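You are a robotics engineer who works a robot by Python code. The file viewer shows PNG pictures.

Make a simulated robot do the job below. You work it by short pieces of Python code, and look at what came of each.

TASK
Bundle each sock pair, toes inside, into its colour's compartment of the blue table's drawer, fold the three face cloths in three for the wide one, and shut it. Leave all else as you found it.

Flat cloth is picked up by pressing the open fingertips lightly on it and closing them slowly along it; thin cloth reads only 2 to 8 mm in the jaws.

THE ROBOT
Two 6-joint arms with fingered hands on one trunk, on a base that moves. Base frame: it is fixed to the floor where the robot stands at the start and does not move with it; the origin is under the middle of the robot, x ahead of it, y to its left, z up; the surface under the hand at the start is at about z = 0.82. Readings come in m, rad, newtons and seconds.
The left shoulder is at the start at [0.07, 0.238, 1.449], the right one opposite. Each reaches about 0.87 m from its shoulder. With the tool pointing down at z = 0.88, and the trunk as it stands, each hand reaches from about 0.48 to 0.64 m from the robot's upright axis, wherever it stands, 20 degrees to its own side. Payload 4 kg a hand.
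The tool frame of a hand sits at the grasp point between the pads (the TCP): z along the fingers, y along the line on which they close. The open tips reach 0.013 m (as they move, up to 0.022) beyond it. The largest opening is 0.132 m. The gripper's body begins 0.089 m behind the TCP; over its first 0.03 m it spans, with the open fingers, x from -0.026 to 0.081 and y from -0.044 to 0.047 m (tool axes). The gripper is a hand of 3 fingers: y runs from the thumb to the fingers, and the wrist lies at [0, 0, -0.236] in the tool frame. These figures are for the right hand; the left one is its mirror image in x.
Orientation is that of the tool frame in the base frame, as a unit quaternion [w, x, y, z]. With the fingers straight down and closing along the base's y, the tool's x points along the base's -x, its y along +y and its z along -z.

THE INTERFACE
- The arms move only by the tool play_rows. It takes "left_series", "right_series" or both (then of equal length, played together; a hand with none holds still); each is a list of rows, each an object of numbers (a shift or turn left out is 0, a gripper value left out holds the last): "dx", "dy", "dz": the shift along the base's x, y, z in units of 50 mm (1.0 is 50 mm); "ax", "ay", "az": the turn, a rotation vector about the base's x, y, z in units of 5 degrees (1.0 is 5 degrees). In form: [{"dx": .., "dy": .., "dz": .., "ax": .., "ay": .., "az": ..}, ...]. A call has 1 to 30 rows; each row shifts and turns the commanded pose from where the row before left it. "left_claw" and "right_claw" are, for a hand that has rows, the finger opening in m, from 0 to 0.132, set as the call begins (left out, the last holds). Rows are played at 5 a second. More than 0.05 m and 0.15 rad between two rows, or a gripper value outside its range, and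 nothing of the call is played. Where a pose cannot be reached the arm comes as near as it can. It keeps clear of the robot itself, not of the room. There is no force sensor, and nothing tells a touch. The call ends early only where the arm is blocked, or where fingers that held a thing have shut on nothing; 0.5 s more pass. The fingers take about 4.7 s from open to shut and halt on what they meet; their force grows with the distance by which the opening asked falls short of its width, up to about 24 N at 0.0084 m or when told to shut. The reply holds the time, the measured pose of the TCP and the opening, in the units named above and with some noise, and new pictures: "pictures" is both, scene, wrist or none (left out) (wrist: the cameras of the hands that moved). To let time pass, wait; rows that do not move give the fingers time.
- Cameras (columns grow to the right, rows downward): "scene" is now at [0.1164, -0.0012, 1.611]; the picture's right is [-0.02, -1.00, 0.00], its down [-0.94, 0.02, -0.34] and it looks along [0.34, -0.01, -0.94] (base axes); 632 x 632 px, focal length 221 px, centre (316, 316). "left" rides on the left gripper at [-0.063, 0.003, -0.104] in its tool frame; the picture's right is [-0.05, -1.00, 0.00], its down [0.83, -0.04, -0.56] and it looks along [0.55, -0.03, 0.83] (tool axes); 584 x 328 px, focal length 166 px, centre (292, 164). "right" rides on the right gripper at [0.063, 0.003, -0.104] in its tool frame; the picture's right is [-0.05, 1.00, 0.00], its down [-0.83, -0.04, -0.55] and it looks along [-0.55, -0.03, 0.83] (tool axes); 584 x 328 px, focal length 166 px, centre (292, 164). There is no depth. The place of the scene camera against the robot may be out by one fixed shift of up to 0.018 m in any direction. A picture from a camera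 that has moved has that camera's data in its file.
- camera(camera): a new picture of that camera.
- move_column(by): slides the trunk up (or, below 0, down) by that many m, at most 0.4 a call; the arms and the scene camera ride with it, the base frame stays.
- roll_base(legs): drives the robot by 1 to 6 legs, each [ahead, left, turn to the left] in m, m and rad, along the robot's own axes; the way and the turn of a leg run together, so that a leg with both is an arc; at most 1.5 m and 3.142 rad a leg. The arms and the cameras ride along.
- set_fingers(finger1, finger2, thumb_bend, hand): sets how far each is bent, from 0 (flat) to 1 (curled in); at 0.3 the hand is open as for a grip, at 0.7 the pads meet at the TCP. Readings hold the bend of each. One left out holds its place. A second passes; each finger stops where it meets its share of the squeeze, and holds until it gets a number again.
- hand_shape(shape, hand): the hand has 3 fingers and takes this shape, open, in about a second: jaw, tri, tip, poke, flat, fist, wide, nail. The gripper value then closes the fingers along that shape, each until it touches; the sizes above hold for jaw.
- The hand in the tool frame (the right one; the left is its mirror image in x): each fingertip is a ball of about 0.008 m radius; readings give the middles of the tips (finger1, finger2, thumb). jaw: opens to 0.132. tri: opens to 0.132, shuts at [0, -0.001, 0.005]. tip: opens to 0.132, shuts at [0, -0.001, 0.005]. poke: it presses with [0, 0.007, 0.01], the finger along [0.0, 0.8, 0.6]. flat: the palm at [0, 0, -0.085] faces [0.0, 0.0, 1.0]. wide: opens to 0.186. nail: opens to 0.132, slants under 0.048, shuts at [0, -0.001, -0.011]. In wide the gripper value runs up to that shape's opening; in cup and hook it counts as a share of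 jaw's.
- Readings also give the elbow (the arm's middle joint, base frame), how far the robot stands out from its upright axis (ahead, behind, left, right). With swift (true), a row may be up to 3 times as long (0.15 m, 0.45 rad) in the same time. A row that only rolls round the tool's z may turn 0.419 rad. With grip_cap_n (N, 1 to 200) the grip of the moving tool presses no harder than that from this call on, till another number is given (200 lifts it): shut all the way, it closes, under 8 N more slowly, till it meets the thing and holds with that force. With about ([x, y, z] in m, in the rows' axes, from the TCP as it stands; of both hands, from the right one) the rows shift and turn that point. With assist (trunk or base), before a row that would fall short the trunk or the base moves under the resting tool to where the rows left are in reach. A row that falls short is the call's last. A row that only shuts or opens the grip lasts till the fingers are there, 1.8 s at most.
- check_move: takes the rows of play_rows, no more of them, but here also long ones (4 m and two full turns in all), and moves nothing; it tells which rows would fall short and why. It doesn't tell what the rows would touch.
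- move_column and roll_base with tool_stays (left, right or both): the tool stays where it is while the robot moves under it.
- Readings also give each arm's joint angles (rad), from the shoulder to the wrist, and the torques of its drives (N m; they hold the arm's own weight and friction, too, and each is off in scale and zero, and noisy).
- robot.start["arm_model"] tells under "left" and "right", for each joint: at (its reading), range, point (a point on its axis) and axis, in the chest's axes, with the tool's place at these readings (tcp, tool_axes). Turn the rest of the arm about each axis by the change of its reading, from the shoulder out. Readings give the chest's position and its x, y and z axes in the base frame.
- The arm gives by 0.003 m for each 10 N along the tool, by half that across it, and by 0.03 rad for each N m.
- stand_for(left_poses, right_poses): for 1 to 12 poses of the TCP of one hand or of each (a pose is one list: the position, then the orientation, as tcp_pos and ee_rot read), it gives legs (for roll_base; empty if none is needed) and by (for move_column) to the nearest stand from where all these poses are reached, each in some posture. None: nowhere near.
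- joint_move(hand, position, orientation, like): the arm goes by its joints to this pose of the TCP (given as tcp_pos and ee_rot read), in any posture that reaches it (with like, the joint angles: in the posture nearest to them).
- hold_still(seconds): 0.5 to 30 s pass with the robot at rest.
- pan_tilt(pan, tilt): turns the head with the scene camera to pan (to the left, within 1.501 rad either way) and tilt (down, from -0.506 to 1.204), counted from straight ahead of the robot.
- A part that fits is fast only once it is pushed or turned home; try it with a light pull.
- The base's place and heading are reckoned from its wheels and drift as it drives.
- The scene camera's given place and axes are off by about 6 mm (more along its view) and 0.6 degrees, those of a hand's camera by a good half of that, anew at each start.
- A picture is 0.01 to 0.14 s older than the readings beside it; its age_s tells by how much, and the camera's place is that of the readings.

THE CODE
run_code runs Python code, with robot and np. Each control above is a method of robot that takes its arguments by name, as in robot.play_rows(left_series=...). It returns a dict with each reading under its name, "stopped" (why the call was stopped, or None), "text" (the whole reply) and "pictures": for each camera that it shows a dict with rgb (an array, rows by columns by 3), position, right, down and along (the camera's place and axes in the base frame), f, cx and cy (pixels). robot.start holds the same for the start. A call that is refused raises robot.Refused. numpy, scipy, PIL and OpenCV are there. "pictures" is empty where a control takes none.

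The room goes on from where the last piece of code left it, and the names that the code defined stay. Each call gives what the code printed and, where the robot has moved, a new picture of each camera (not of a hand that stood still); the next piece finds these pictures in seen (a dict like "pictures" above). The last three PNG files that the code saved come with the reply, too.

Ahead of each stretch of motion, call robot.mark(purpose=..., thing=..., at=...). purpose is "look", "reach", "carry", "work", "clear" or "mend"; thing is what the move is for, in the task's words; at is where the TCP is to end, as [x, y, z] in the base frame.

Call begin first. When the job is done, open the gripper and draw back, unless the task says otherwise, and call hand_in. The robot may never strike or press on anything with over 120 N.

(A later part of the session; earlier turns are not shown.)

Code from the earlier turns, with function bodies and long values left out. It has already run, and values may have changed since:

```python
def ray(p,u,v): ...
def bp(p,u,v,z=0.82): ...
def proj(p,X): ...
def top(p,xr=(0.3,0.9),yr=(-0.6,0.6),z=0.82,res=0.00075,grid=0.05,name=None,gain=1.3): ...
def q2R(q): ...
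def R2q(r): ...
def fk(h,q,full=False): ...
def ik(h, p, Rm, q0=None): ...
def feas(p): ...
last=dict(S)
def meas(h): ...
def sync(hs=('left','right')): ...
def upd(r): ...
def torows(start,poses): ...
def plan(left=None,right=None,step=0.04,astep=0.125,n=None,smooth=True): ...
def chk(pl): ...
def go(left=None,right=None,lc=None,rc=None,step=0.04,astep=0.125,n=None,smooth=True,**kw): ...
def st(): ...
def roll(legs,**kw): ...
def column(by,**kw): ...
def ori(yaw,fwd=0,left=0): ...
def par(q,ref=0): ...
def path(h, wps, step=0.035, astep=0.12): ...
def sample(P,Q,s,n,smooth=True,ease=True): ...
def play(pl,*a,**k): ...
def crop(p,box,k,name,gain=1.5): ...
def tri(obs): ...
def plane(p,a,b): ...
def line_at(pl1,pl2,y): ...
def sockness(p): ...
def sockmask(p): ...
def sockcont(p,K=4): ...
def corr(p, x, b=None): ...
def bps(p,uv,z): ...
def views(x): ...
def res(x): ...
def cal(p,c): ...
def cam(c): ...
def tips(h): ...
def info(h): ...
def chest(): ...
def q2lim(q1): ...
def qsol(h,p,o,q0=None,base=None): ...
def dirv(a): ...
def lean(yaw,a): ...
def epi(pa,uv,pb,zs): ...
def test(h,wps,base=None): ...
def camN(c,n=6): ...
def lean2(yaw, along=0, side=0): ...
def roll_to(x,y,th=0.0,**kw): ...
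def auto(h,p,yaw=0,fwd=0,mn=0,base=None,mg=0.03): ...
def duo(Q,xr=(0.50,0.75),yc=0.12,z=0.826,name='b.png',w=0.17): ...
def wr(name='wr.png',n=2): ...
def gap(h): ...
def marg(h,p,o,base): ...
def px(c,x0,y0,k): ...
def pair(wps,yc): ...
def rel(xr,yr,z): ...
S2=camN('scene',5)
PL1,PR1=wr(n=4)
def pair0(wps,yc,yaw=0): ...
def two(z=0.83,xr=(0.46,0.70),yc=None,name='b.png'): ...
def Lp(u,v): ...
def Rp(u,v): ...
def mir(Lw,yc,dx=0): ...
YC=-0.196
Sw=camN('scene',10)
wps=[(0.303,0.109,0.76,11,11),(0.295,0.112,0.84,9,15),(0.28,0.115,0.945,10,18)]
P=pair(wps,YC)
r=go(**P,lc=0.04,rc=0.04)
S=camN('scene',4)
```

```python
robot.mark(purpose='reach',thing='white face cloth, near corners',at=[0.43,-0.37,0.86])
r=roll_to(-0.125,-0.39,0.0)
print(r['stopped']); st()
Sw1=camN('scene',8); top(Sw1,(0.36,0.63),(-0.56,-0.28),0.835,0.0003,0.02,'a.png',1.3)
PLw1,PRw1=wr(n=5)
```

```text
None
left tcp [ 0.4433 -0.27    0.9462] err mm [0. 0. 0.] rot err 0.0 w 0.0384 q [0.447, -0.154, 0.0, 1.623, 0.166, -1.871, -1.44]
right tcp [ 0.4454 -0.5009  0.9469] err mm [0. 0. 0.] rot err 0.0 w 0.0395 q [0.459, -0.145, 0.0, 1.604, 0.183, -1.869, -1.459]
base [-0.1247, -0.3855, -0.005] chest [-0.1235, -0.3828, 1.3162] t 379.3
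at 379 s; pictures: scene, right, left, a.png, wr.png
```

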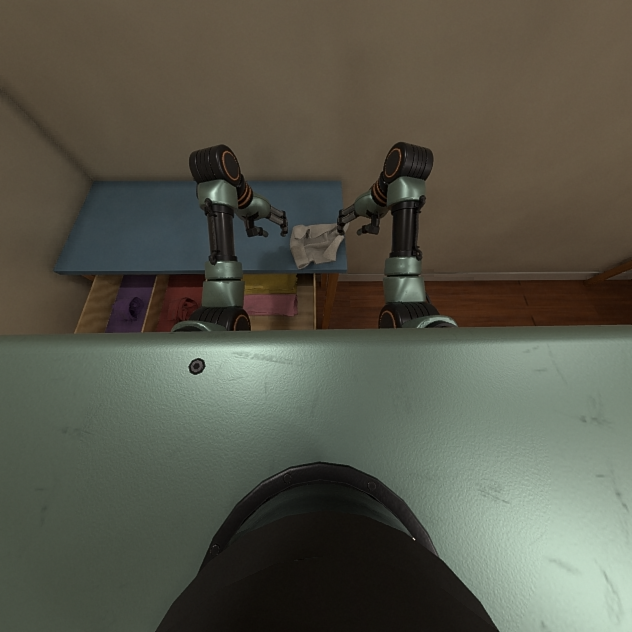

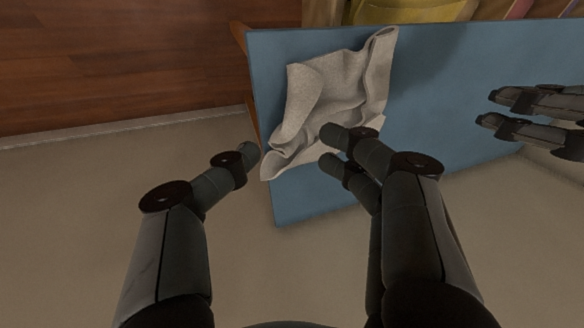

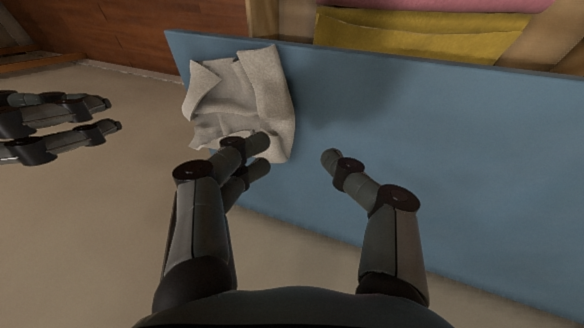

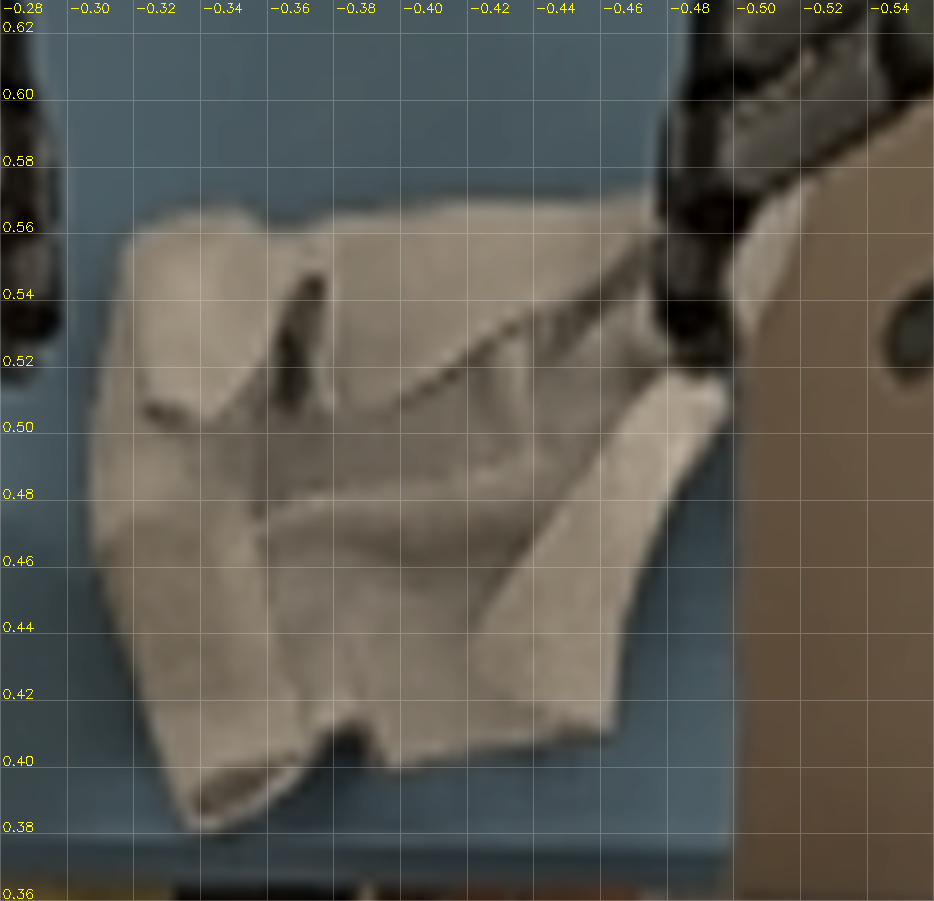

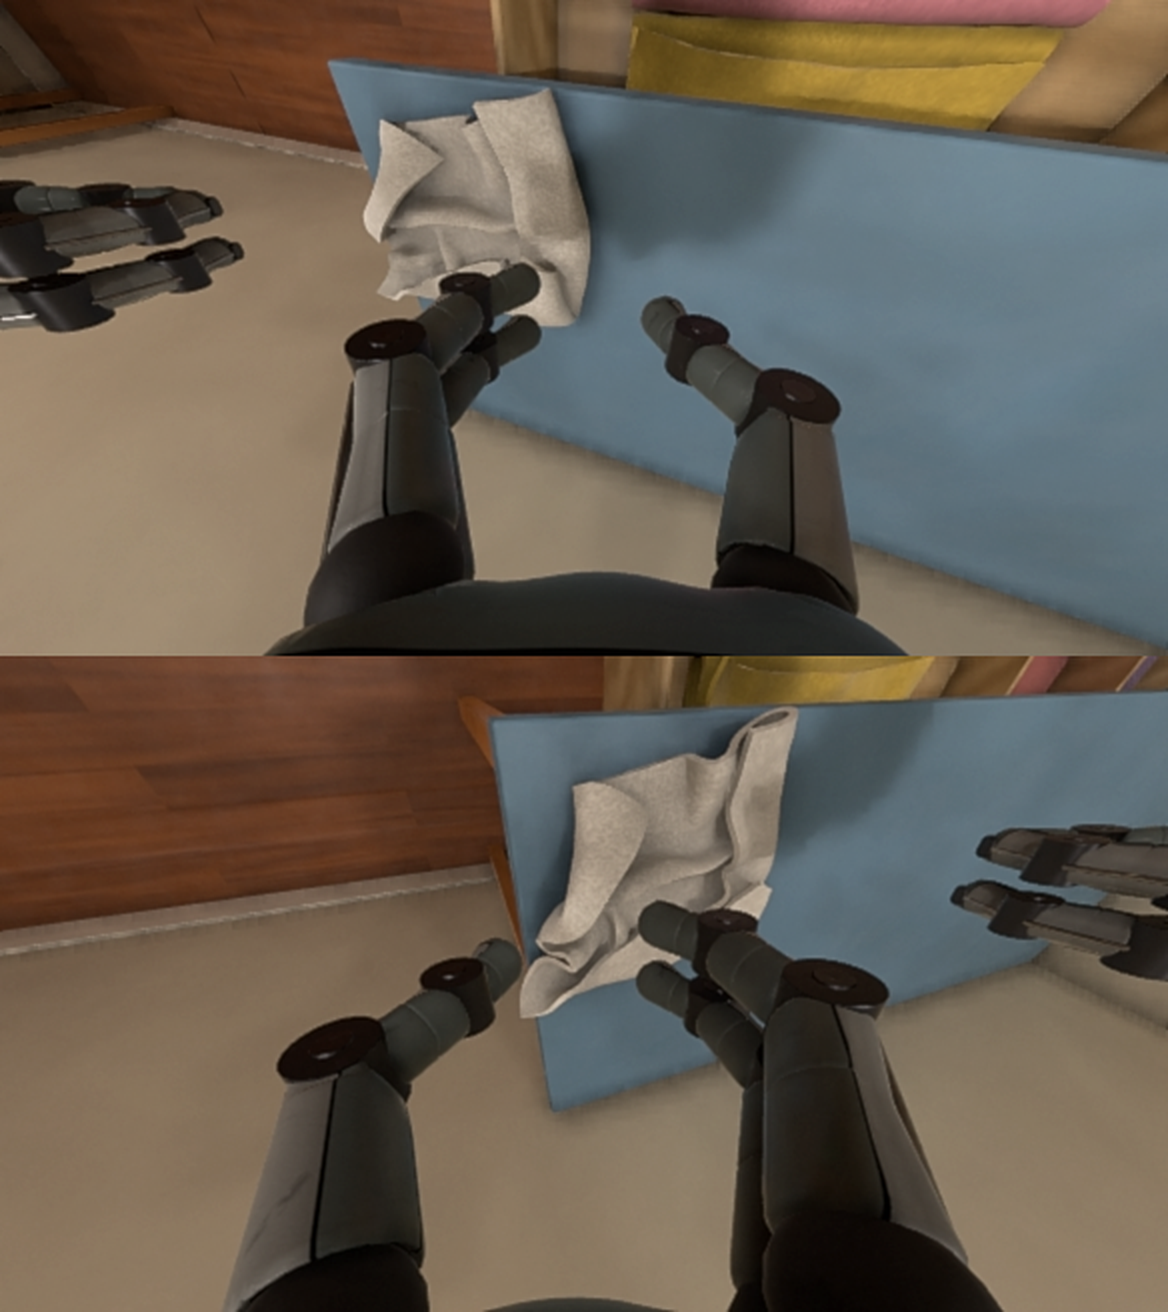

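```python
PLw1,PRw1=camN('left',10),camN('right',10)
crop(PLw1,(170,35,305,170),8,'a.png',1.6); crop(PRw1,(250,15,410,190),7,'b.png',1.6)
```

```text
at 379 s; pictures: a.png, b.png
```

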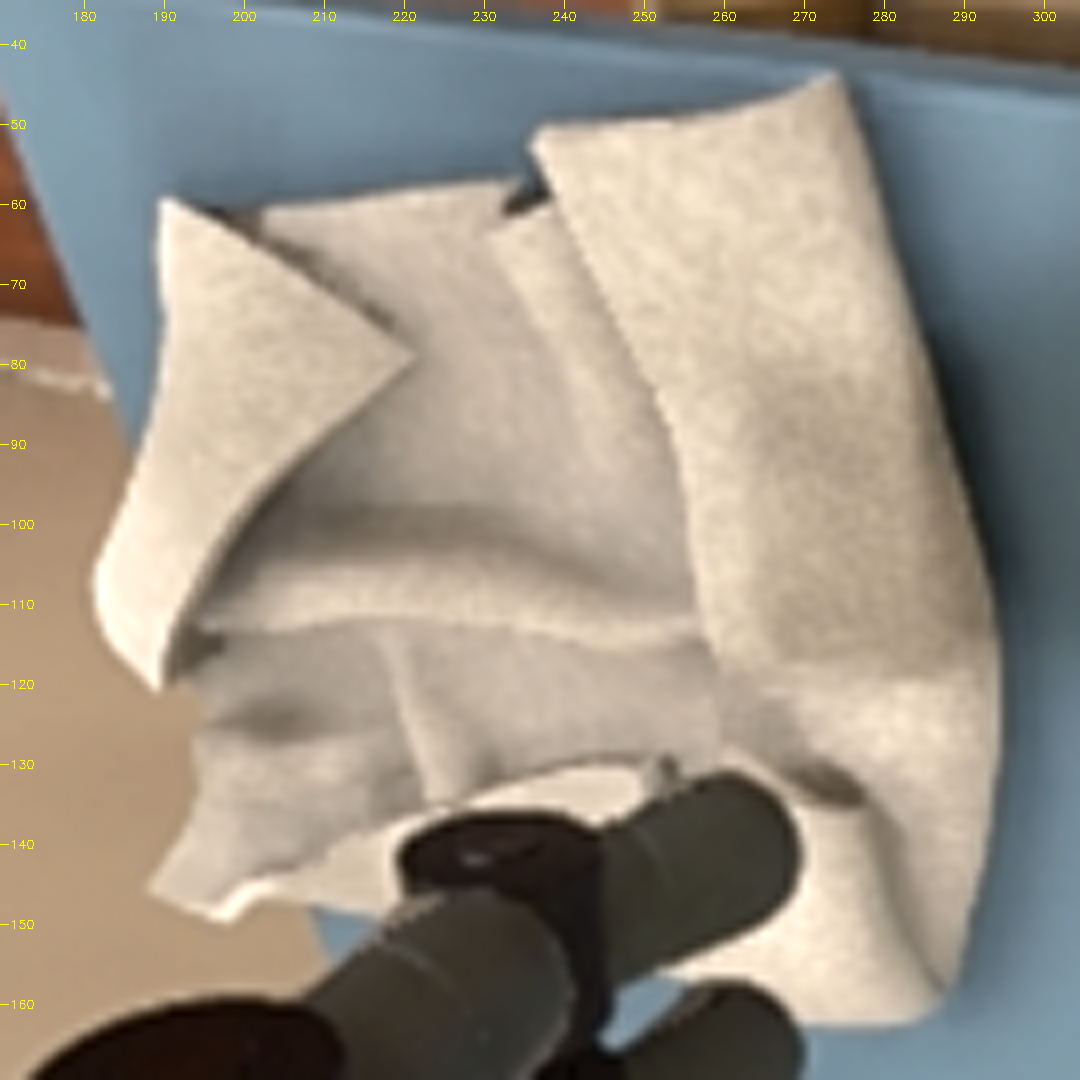

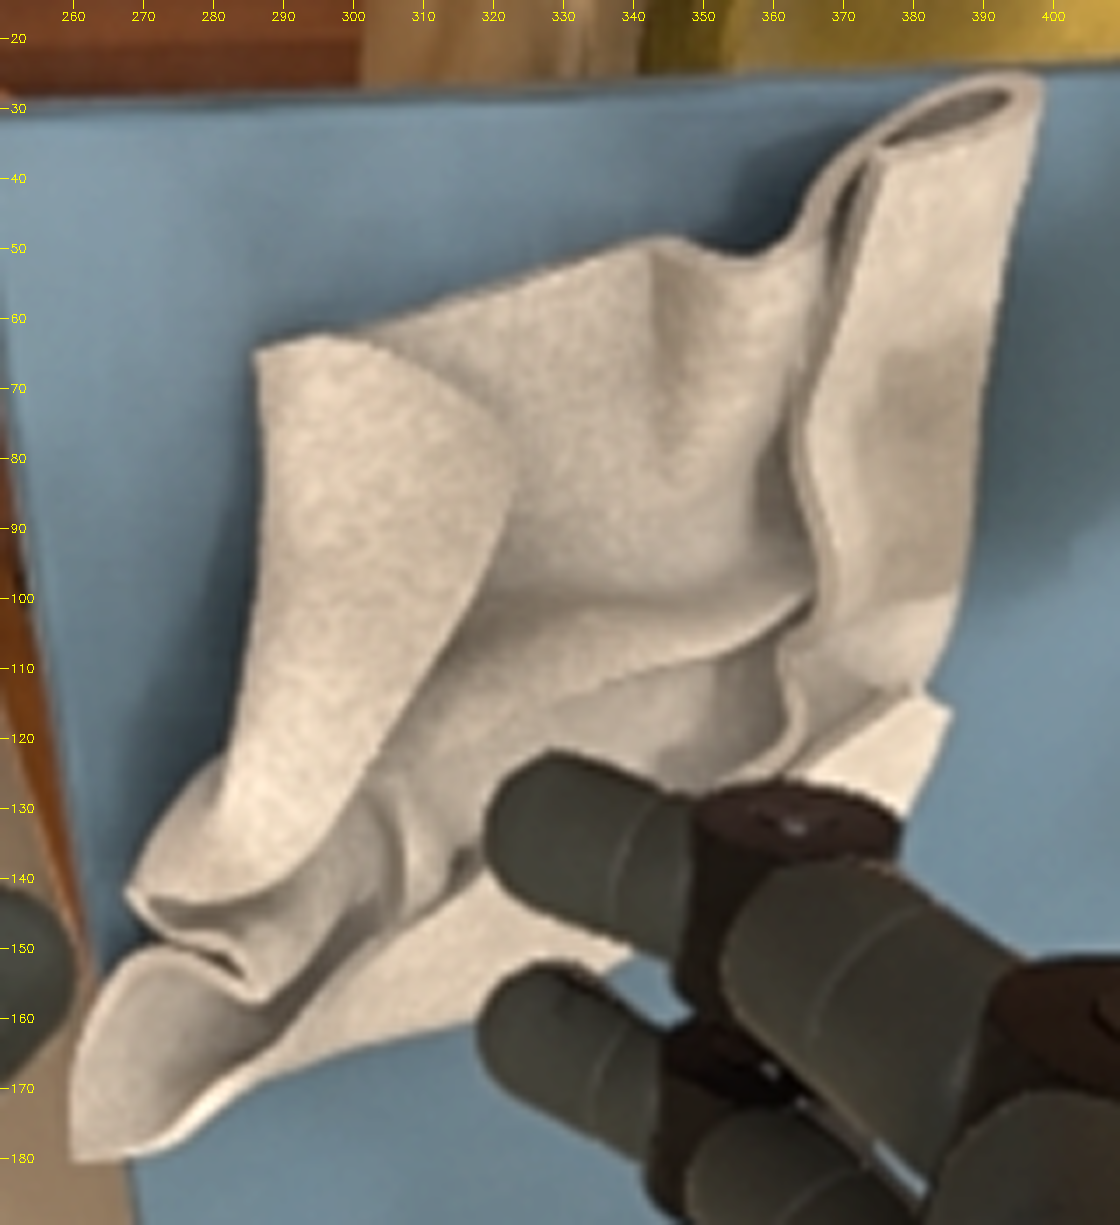

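```python
A,Bq=PLw1,PRw1
pts={'NL corner':((236,51),(374,36)),'NL fold end':((273.5,43.3),(397,27)),'NR corner':((220.5,78.3),(322,79)),'NR fold end':((189.3,59),(285.7,64.3)),
     'FR corner':((187.5,145),(259.3,180)),'ridge top near edge':((231,63),(360,51)),'ridge foot':((234,57),(343,48.5)),'R edge peak':((189,120),(286,157)),'L flap edge mid':((253,88),(364.5,75)),'L flap edge far':((257,113),(366,100))}
for k,(a,b_) in pts.items():
    p,e=tri([(A,*a),(Bq,*b_)]); print(k,np.round(p,4),e, np.round(bp(Sw1,*proj(Sw1,p),0.835),3))
```

```text
NL corner [ 0.3957 -0.3736  0.8459] [[-0.3, -3.1], [-0.5, 3.6]] [ 0.403 -0.373  0.835]
NL fold end [ 0.389  -0.3336  0.8325] [[0.0, -1.1], [-0.4, 1.7]] [ 0.387 -0.334  0.835]
NR corner [ 0.4371 -0.4204  0.8253] [[-0.1, -1.1], [0.0, 0.9]] [ 0.43  -0.42   0.835]
NR fold end [ 0.4171 -0.4675  0.8234] [[-0.4, -2.1], [0.1, 1.3]] [ 0.409 -0.466  0.835]
FR corner [ 0.5722 -0.5257  0.8439] [[0.2, -0.5], [0.1, 0.3]] [ 0.581 -0.528  0.835]
ridge top near edge [ 0.4089 -0.385   0.8431] [[-0.3, -3.1], [-0.2, 3.3]] [ 0.414 -0.385  0.835]
ridge foot [ 0.408  -0.3943  0.8218] [[-0.2, -2.3], [-0.1, 2.2]] [ 0.399 -0.394  0.835]
R edge peak [ 0.5137 -0.4838  0.8598] [[-1.8, 7.3], [-0.7, -4.2]] [ 0.535 -0.488  0.835]
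L flap edge mid [ 0.4378 -0.3636  0.8353] [[0.0, -2.2], [-0.1, 2.6]] [ 0.438 -0.364  0.835]
L flap edge far [ 0.4683 -0.3569  0.8437] [[0.2, -1.7], [0.1, 2.0]] [ 0.475 -0.357  0.835]
at 379 s; pictures: none, as the robot has not moved
```

```python
def dens(c,n=60):
    c=np.array(c,float); s=np.r_[0,np.cumsum(np.linalg.norm(np.diff(c,axis=0),axis=1))]; t=np.linspace(0,s[-1],n)
    return np.c_[np.interp(t,s,c[:,0]),np.interp(t,s,c[:,1])]
def match(pa,ca,pb,cb):
    cb=dens(cb,150)
    for a in ca:
        best=min(((np.abs(np.array(tri([(pa,*a),(pb,*b_)])[1])).sum(),tuple(b_)) for b_ in cb))
        p,e=tri([(pa,*a),(pb,*best[1])]); print(a,np.round(best[1],1),np.round(p,4),round(best[0],1))
print('far edge'); match(PRw1,[(266,180),(272,178.5),(279,173),(286,167),(292,160),(305,147)],PLw1,[(187.5,145),(197,149.5),(199,146),(204,144),(220,136),(235,131),(248,129)])
print('right edge'); match(PRw1,[(259.5,170),(262,160),(267,153),(274,150),(281,152)],PLw1,[(187.5,145),(191,140),(194,133),(193.5,126),(194,121)])
print('far edge vs PR1'); match(PRw1,[(266,180),(272,178.5),(279,173),(286,167),(292,160)],PR1,[(281.5,229.5),(285,222),(278,216),(271,209),(263,198),(254,186)])
print('right edge vs PR1'); match(PRw1,[(259.5,170),(262,160),(267,153),(274,150)],PR1,[(281.5,229.5),(276,223),(266,216),(256,212),(248,213)])
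print('table right edge',np.round(bp(PRw1,252.5,100,0.8205),4),np.round(bp(PRw1,268.5,180,0.8205),4),'front',np.round(bp(PRw1,300,28.5,0.8205),4))
```

```text
far edge
(266, 180) [190.3 146.3] [ 0.5715 -0.5154  0.8475] 0.0
(272, 178.5) [190.3 146.3] [ 0.5643 -0.5063  0.854 ] 0.0
(279, 173) [199.6 145.7] [ 0.5654 -0.4925  0.8451] 0.0
(286, 167) [205.  143.5] [ 0.5583 -0.4795  0.8424] 0.1
(292, 160) [211.  140.5] [ 0.5512 -0.4672  0.8373] 0.0
(305, 147) [223.7 134.8] [ 0.5373 -0.4414  0.8286] 0.0
right edge
(259.5, 170) [192.1 137.5] [ 0.5622 -0.5216  0.831 ] 0.1
(262, 160) [193.8 130.3] [ 0.5462 -0.5143  0.8264] 0.0
(267, 153) [193.6 125.5] [ 0.5313 -0.5051  0.83  ] 0.0
(274, 150) [193.7 124.4] [ 0.523  -0.4949  0.837 ] 0.0
(281, 152) [193.6 127.4] [ 0.5221 -0.4866  0.8461] 0.0
far edge vs PR1
(266, 180) [281.8 228.8] [ 0.5676 -0.5157  0.8509] 0.0
(272, 178.5) [284.7 221.8] [ 0.5727 -0.5054  0.8465] 0.1
(279, 173) [277.9 215.9] [ 0.5629 -0.4929  0.8473] 0.2
(286, 167) [271.5 209.5] [ 0.554  -0.4806  0.8468] 0.0
(292, 160) [265.9 202. ] [ 0.5458 -0.469   0.8429] 0.0
right edge vs PR1
(259.5, 170) [277.6 224.8] [ 0.5586 -0.5217  0.8346] 0.0
(262, 160) [269.9 218.7] [ 0.5453 -0.5143  0.8273] 0.0
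(267, 153) [262.6 214.6] [ 0.5335 -0.5048  0.8274] 0.1
(274, 150) [256.4 212.2] [ 0.5256 -0.4944  0.8337] 0.0
table right edge [ 0.4515 -0.5115  0.8205] [ 0.6031 -0.509   0.8205] front [ 0.3849 -0.4497  0.8205]
at 379 s; pictures: none, as the robot has not moved
```

```python
robot.mark(purpose='reach',thing='white face cloth, far right corner',at=[0.572,-0.507,0.84])
r=roll_to(-0.02,-0.385,0.0)
print(r['stopped']); st()
PLw2,PRw2=camN('left',4),camN('right',4)
Rw=[((0.56,-0.506,0.925),(45,4,10)),((0.571,-0.507,0.885),(0,0,4))]
print([marg('right',p,o,None) for p,o in Rw],marg('right',(0.572,-0.507,0.84),(0,0,3),None))
r=go(right=Rw,rc=0.032)
print(r['stopped']); st()
PRw3=camN('right',5); crop(PRw3,(200,70,380,220),6,'a.png',1.6)
crop(PRw2,(220,0,400,170),6,'b.png',1.6)
```

```text
None
left tcp [ 0.5495 -0.2693  0.9455] err mm [0. 0. 0.] rot err 0.0 w 0.0384 q [0.447, -0.154, 0.0, 1.623, 0.166, -1.871, -1.44]
right tcp [ 0.5529 -0.5001  0.9456] err mm [0. 0. 0.] rot err 0.0 w 0.0395 q [0.459, -0.145, 0.0, 1.604, 0.183, -1.871, -1.459]
base [-0.021, -0.3829, 0.003] chest [-0.0158, -0.3859, 1.3161] t 381.1
[(0.045, 1.41, -1.88, 0.0), (0.044, 1.16, -1.79, 0.0)] (0.054, 1.03, -1.65, 0.0)
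None
left tcp [ 0.5494 -0.2691  0.9452] err mm [-0.1  0.2 -0.3] rot err 0.002 w 0.0384 q [0.447, -0.154, 0.0, 1.623, 0.166, -1.871, -1.44]
right tcp [ 0.5713 -0.5068  0.8855] err mm [0.3 0.2 0.5] rot err 0.001 w 0.0315 q [0.618, -0.213, 0.0, 1.182, -0.106, -1.798, 0.101]
base [-0.0211, -0.3829, 0.003] chest [-0.016, -0.3855, 1.3162] t 384.4
at 384 s; pictures: scene, right, left, a.png, b.png
```

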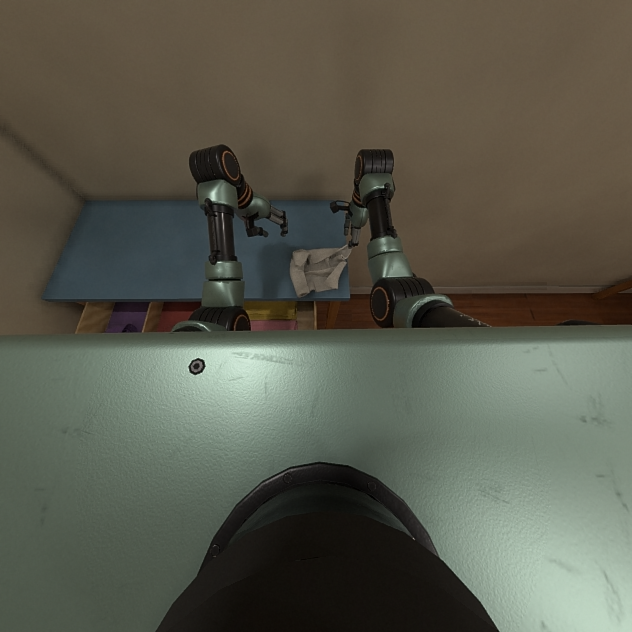

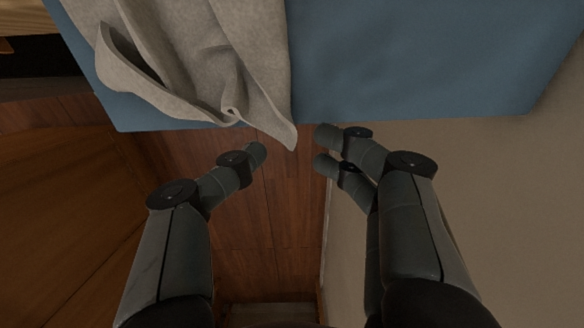

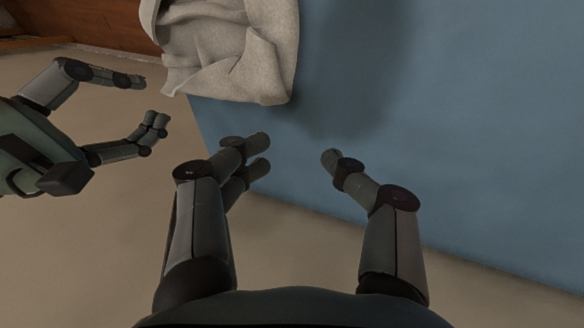

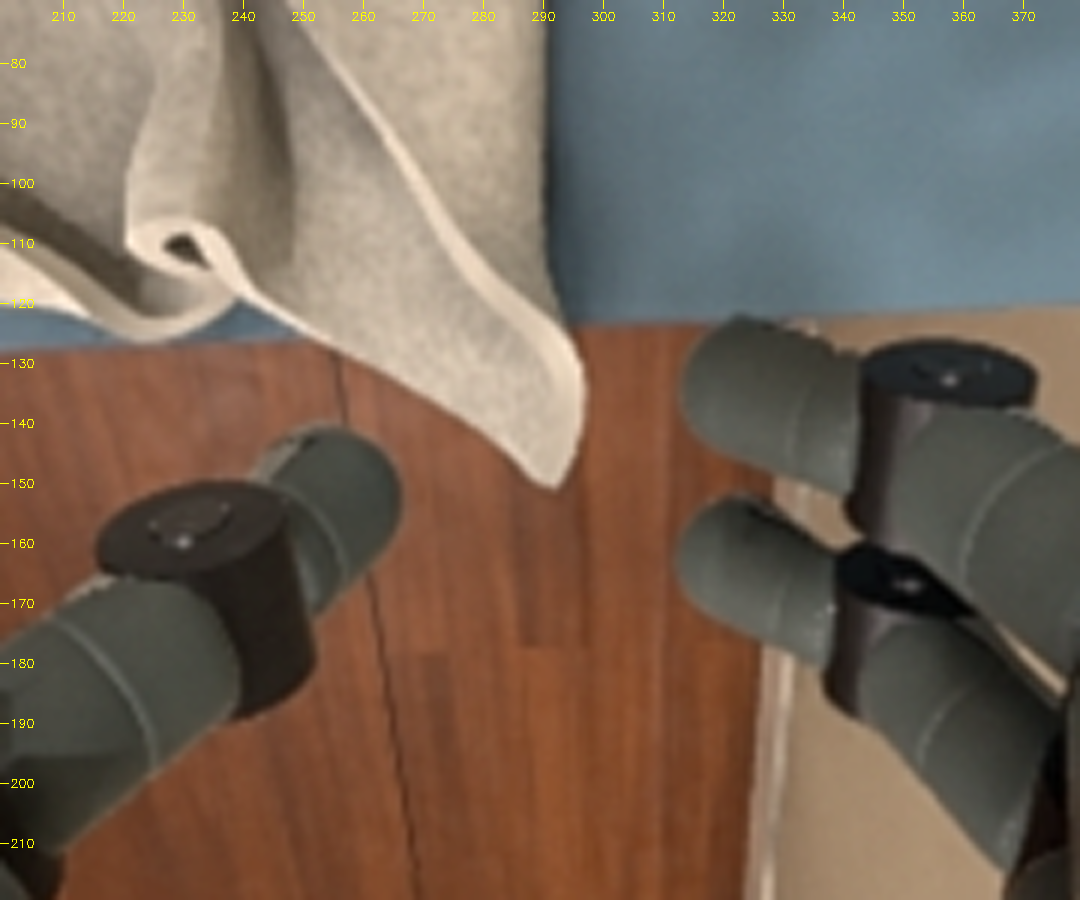

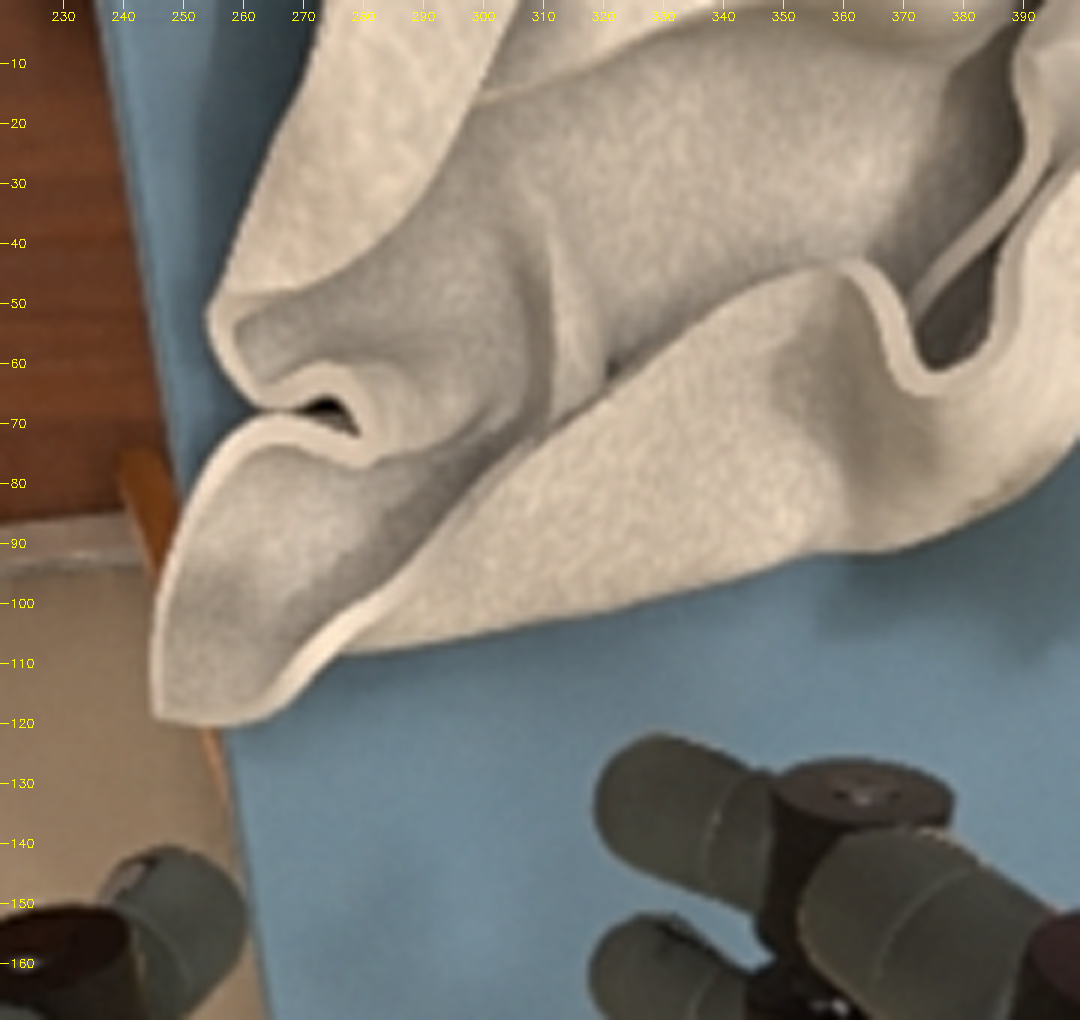

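```python
print('corner',tri([(PRw3,291,150.5),(PRw2,245,118.7)]))
match(PRw3,[(294.5,138),(293,128),(286,121),(277,112),(269,99)],PRw2,[(245,118.7),(255,119),(263,117),(270,110),(282,100),(292,88),(305,75)])
print('right edge'); match(PRw3,[(281,141),(266,132),(252,125),(240,118)],PRw2,[(245,118.7),(245,100),(248,88),(253,77),(260,71),(268,70)])
print('table edge',np.round(bp(PRw3,305,122.5,0.8205),4))
print(np.round(tips('right'),4))
```

```text
corner (array([ 0.5688, -0.5235,  0.8415]), [[0.8, 0.9], [0.9, -1.3]])
(294.5, 138) [258.  118.3] [ 0.5722 -0.5097  0.8418] 0.3
(293, 128) [264.9 115.1] [ 0.5711 -0.5007  0.8393] 0.2
(286, 121) [270. 110.] [ 0.5652 -0.4937  0.84  ] 0.0
(277, 112) [277.2 104. ] [ 0.5581 -0.4848  0.8425] 0.0
(269, 99) [284.7  96.7] [ 0.5521 -0.4744  0.8395] 0.0
right edge
(281, 141) [245.  100.9] [ 0.5573 -0.5198  0.822 ] 0.0
(266, 132) [249.4  84.9] [ 0.5415 -0.5107  0.8167] 0.0
(252, 125) [256.9  73.7] [ 0.5291 -0.5008  0.822 ] 0.0
(240, 118) [268.  70.] [ 0.523  -0.4901  0.8357] 1.0
table edge [ 0.5834 -0.5015  0.8205]
[[ 0.5949 -0.4944  0.8813]
 [ 0.5956 -0.5178  0.8797]
 [ 0.5464 -0.5066  0.8816]]
at 384 s; pictures: none, as the robot has not moved
```

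```python
r=go(right=[((0.569,-0.5045,0.836),(0,0,2.5))],n=5)
print(r['stopped']); st(); print(np.round(tips('right'),4))
PRa=camN('right',2); crop(PRa,(200,70,380,220),6,'a.png',1.6)
```

```text
None
left tcp [ 0.5494 -0.2691  0.9453] err mm [-0.1  0.2 -0.2] rot err 0.002 w 0.0384 q [0.447, -0.154, 0.0, 1.621, 0.166, -1.871, -1.44]
right tcp [ 0.5694 -0.5044  0.8365] err mm [0.4 0.1 0.5] rot err 0.007 w 0.0319 q [0.606, -0.213, 0.0, 1.045, -0.127, -1.658, 0.112]
base [-0.0211, -0.3829, 0.003] chest [-0.0161, -0.3855, 1.3162] t 385.7
[[ 0.593  -0.4921  0.8319]
 [ 0.5937 -0.5155  0.8308]
 [ 0.5445 -0.5043  0.8327]]
at 386 s; pictures: scene, right, a.png
```

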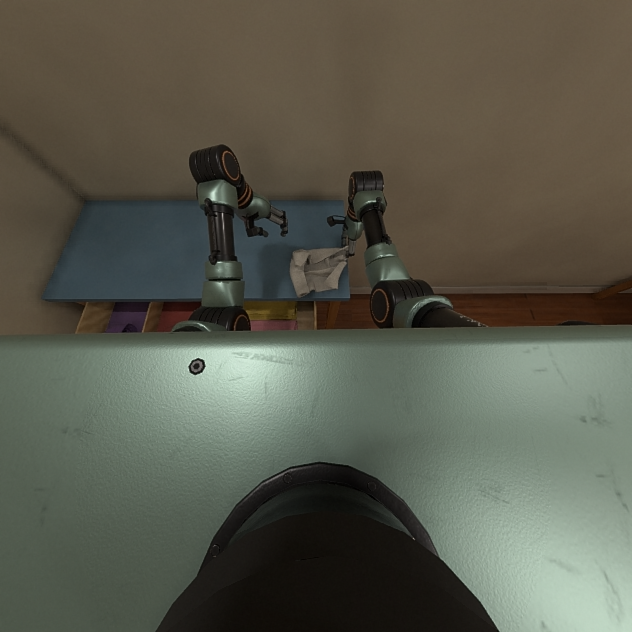

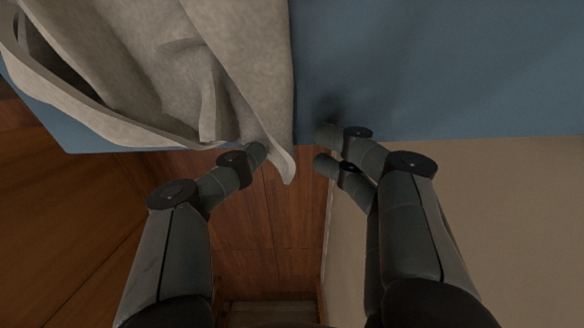

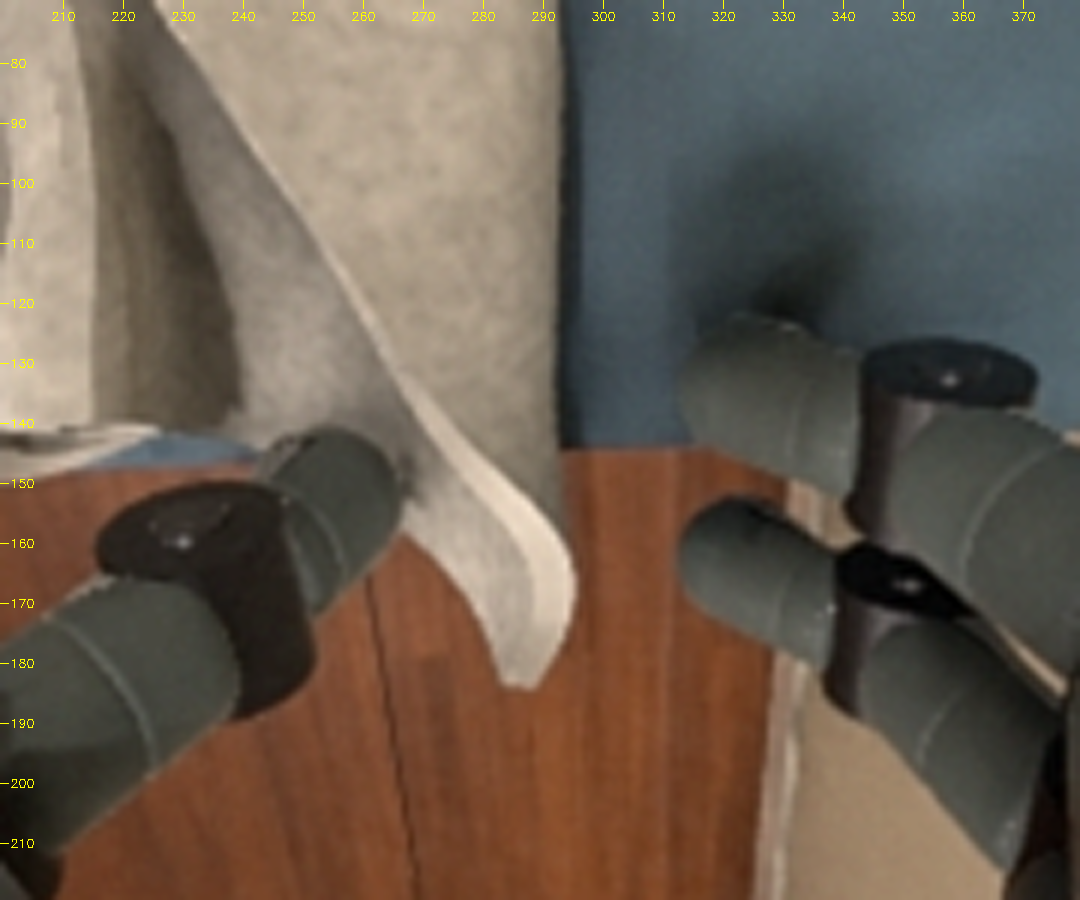

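```python
r=go(right=[((0.569,-0.5045,0.8355),(0,0,2.5))],rc=0,n=7,smooth=False)
print(r['stopped'],gap('right'))
PRa=camN('right',2); crop(PRa,(200,70,380,220),6,'a.png',1.6)
if gap('right').mean()>0.005:
    robot.mark(purpose='carry',thing='white face cloth: lift by one corner so that it hangs open',at=[0.58,-0.48,1.2])
    r=go(right=[((0.566,-0.50,0.89),(0,3,10))],n=5)
    print(r['stopped'],gap('right'))
    PRb=camN('right',2); crop(PRb,(150,20,400,220),4,'b.png',1.6)
st()
```

```text
None [0.0114 0.012 ]
None [0.0114 0.012 ]
left tcp [ 0.5494 -0.2693  0.9452] err mm [-0.1  0.  -0.3] rot err 0.002 w 0.0384 q [0.449, -0.154, 0.0, 1.621, 0.166, -1.871, -1.44]
right tcp [ 0.5656 -0.5007  0.8909] err mm [-0.4 -0.7  0.9] rot err 0.003 w 0.0 q [0.55, -0.187, 0.0, 1.306, 0.009, -1.794, 0.098]
base [-0.0211, -0.3829, 0.003] chest [-0.0161, -0.3857, 1.3162] t 390.3
at 390 s; pictures: scene, right, a.png, b.png
```

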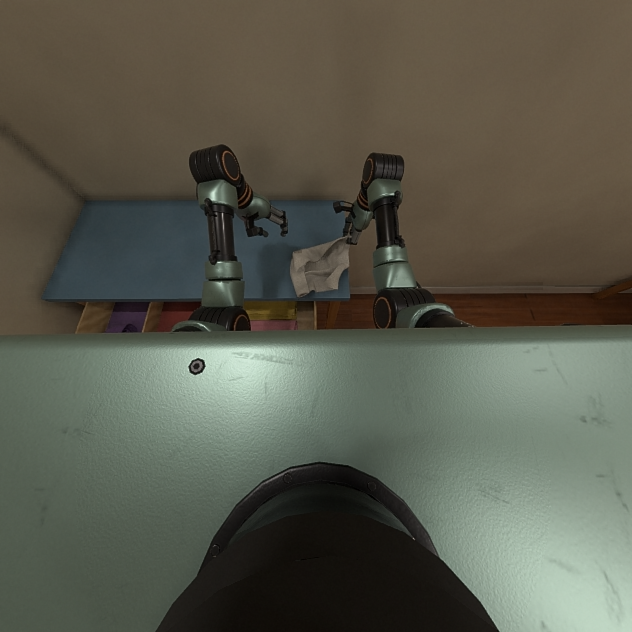

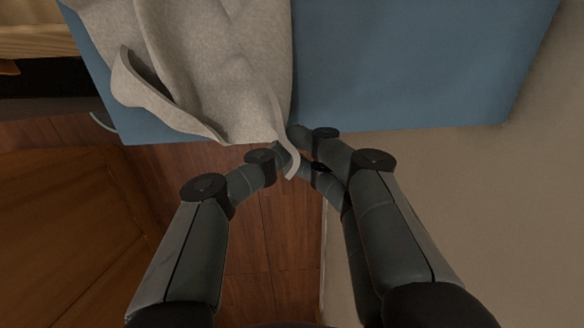

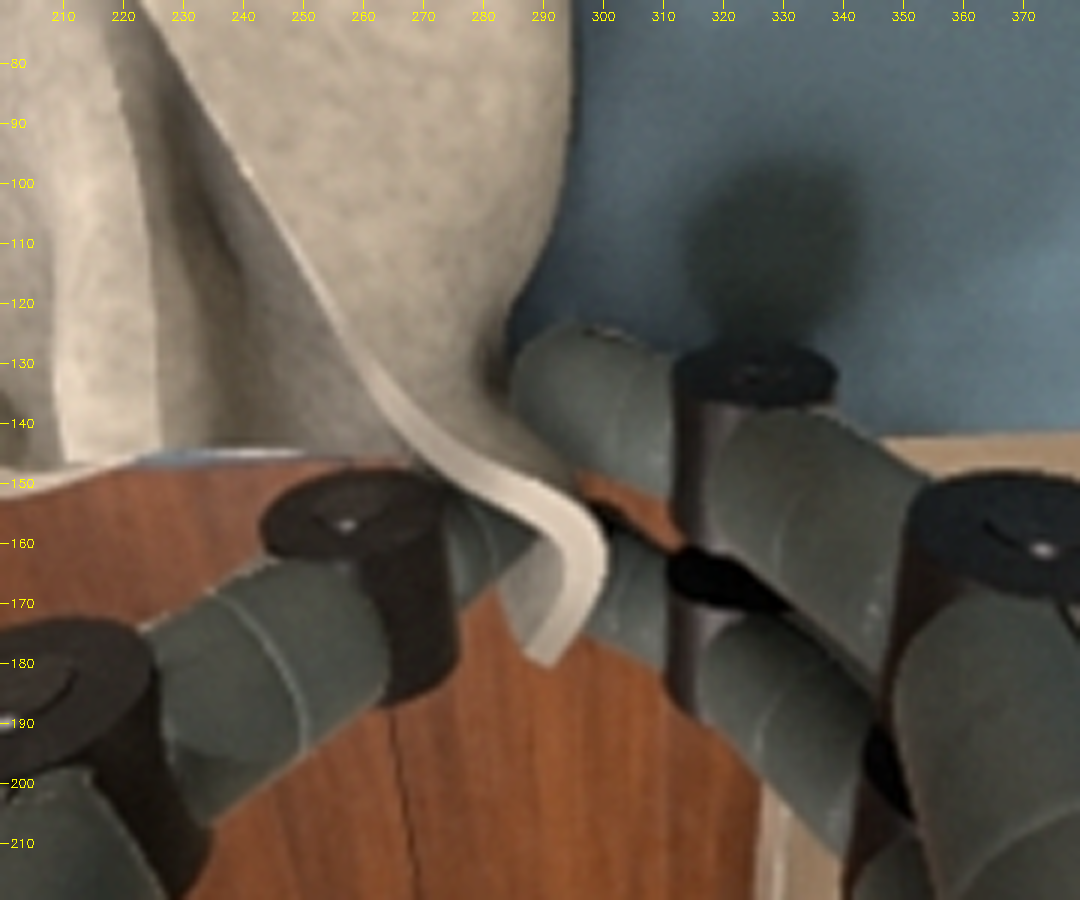

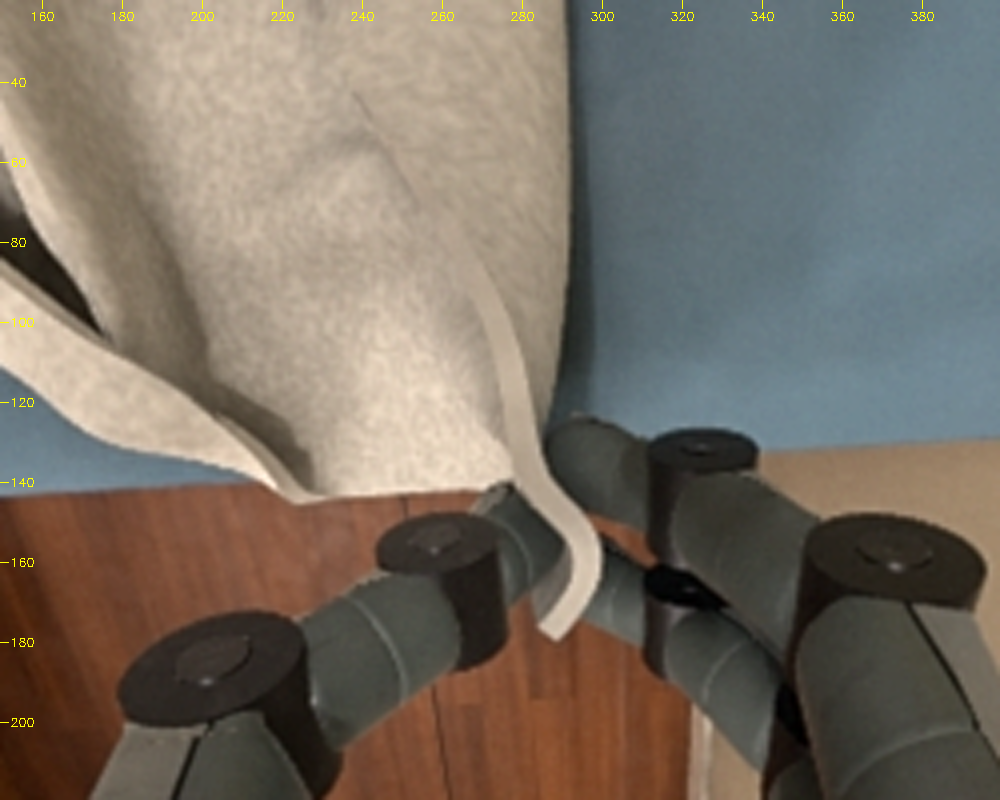

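```python
b=last['robot x, y, heading']
Rw=[]
for x,y,z,f in [(0.565,-0.475,0.97,14),(0.575,-0.46,1.08,30),(0.59,-0.455,1.20,45)]:
    a=auto('right',(x,y,z),0,f); Rw.append(a); print(a,marg('right',*a,None))
Lw=[((0.555,-0.25,0.955),(-60,10,-32)),((0.565,-0.235,0.965),(-28,10,-48)),((0.575,-0.225,0.975),(0,10,-62))]
for p,o in Lw: print(marg('left',p,o,None), np.round(ori(*o).as_matrix(),2).tolist())
print(chk(plan(left=Lw,right=Rw,step=0.03)))
```

```text
(array([ 0.565, -0.475,  0.97 ]), (0, 14, np.float64(23.0))) (0.037, 1.62, -1.82, 0.0)
(array([ 0.575, -0.46 ,  1.08 ]), (0, 30, np.float64(32.0))) (0.037, 1.9, -1.77, 0.0)
(array([ 0.59 , -0.455,  1.2  ]), (0, 45, np.float64(36.0))) (0.033, 2.03, -1.74, 0.0)
(0.264, 1.56, -1.78, 0.0) [[0.88, 0.45, 0.16], [0.47, -0.71, -0.53], [-0.12, 0.54, -0.83]]
(0.43, 1.4, -1.65, 0.0) [[0.52, 0.84, 0.15], [0.62, -0.25, -0.74], [-0.58, 0.48, -0.66]]
(0.504, 1.19, -1.59, 0.0) [[0.09, 0.99, 0.14], [0.47, 0.09, -0.88], [-0.88, 0.14, -0.46]]
True
at 390 s; pictures: scene
```

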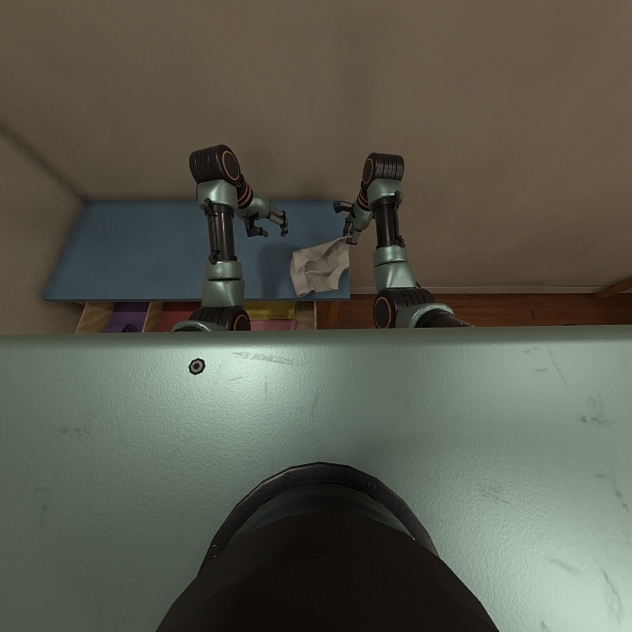

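```python
Rw=[]
for x,y,z,f in [(0.572,-0.487,0.97,14),(0.60,-0.485,1.08,29),(0.635,-0.488,1.20,44)]:
    a=auto('right',(x,y,z),0,f); Rw.append(a); print(a,marg('right',*a,None))
Lw=[((0.565,-0.26,0.955),(-60,10,-32)),((0.59,-0.255,0.965),(-28,10,-48)),((0.615,-0.25,0.975),(0,12,-62))]
for p,o in Lw: print(marg('left',p,o,None))
r=go(left=Lw,right=Rw,lc=0.05,step=0.028)
print(r['stopped'],gap('right'))
if gap('right').mean()>0.005:
    r=roll_to(0.0,-0.12,0.0)
    print(r['stopped'],gap('right'))
st()
S=camN('scene',1); crop(S,(230,80,430,300),5,'c.png',1.5)
```

```text
(array([ 0.572, -0.487,  0.97 ]), (0, 14, np.float64(18.0))) (0.038, 1.6, -1.83, 0.0)
(array([ 0.6  , -0.485,  1.08 ]), (0, 29, np.float64(21.0))) (0.04, 1.8, -1.83, 0.0)
(array([ 0.635, -0.488,  1.2  ]), (0, 44, np.float64(19.0))) (0.033, 1.85, -1.8, 0.0)
(0.244, 1.51, -1.77, 0.0)
(0.388, 1.29, -1.63, 0.0)
(0.459, 1.02, -1.54, 0.0)
None [0.0108 0.0114]
None [0.0108 0.0114]
left tcp [0.6378 0.0011 0.9746] err mm [0. 0. 0.] rot err 0.0 w 0.0483 q [0.627, 0.208, 0.0, 1.038, 1.267, -1.543, -0.061]
right tcp [ 0.6561 -0.2381  1.1998] err mm [0. 0. 0.] rot err 0.0 w 0.0 q [0.737, -0.253, 0.0, 1.866, 0.044, -1.808, 0.126]
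base [0.0018, -0.1316, -0.006] chest [0.0057, -0.1297, 1.3161] t 397.1
at 398 s; pictures: scene, right, left, c.png
```

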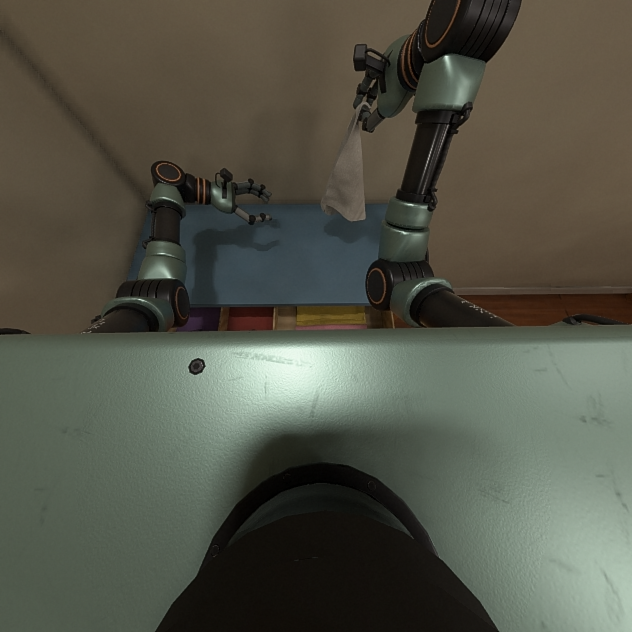

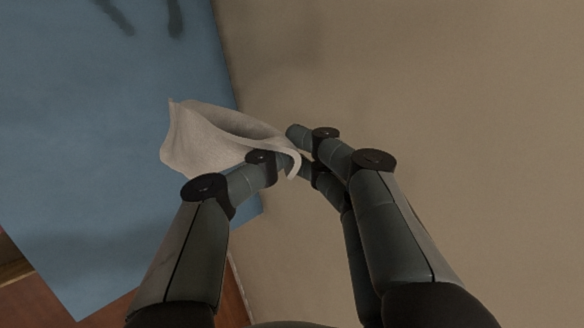

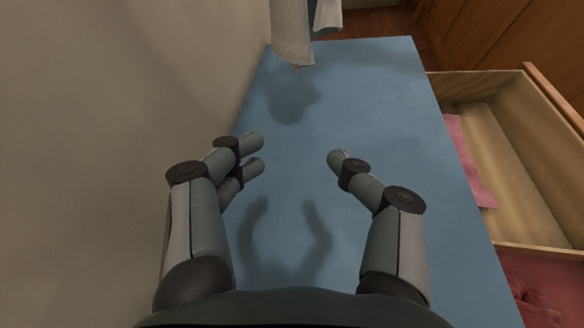

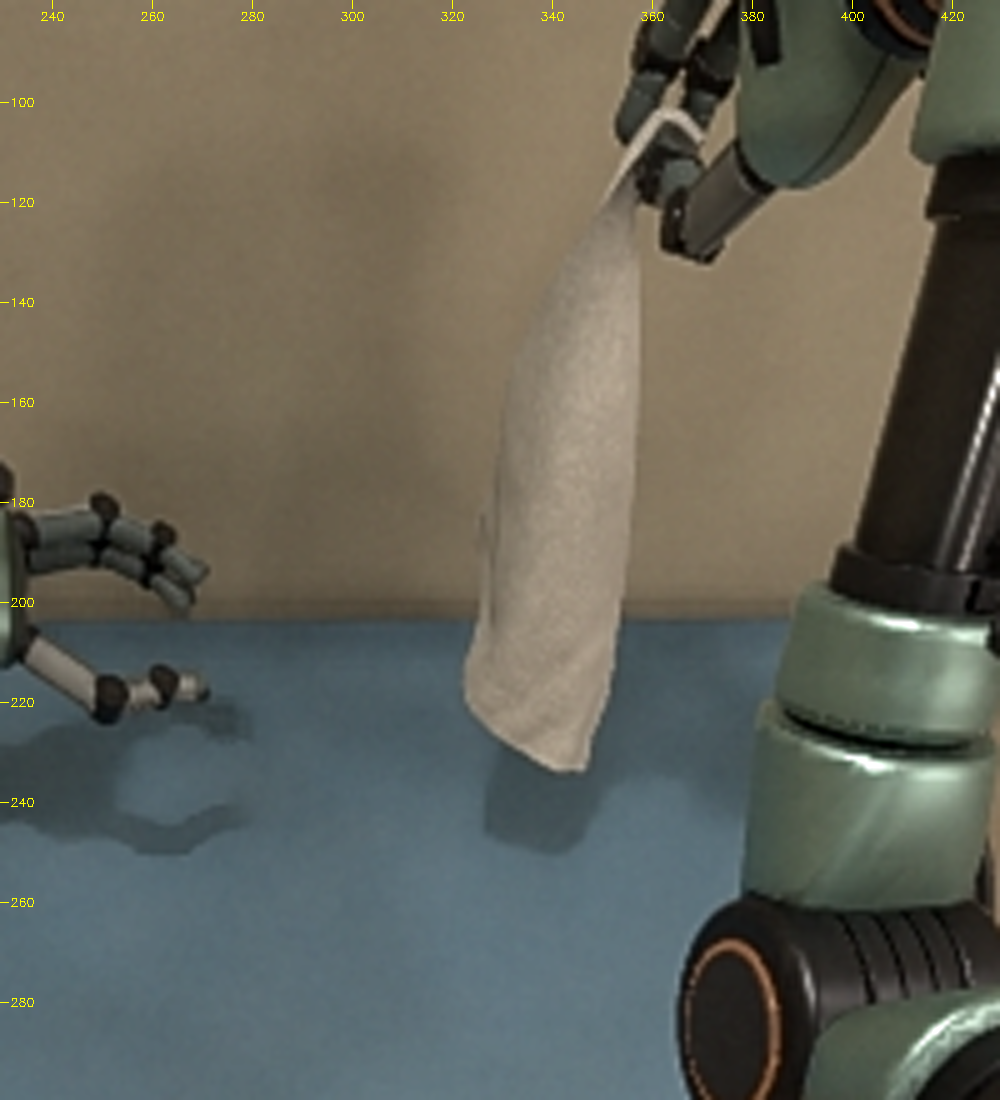

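```python
r=robot.hold_still(seconds=1.5)
Sh=camN('scene',3); PLh=camN('left',3); PRh=camN('right',3)
crop(Sh,(300,140,380,250),9,'c.png',1.6); crop(PLh,(240,0,370,100),8,'a.png',1.6); crop(PRh,(140,80,310,200),6,'b.png',1.6)
```

```text
at 408 s; pictures: scene, c.png, a.png, b.png
```

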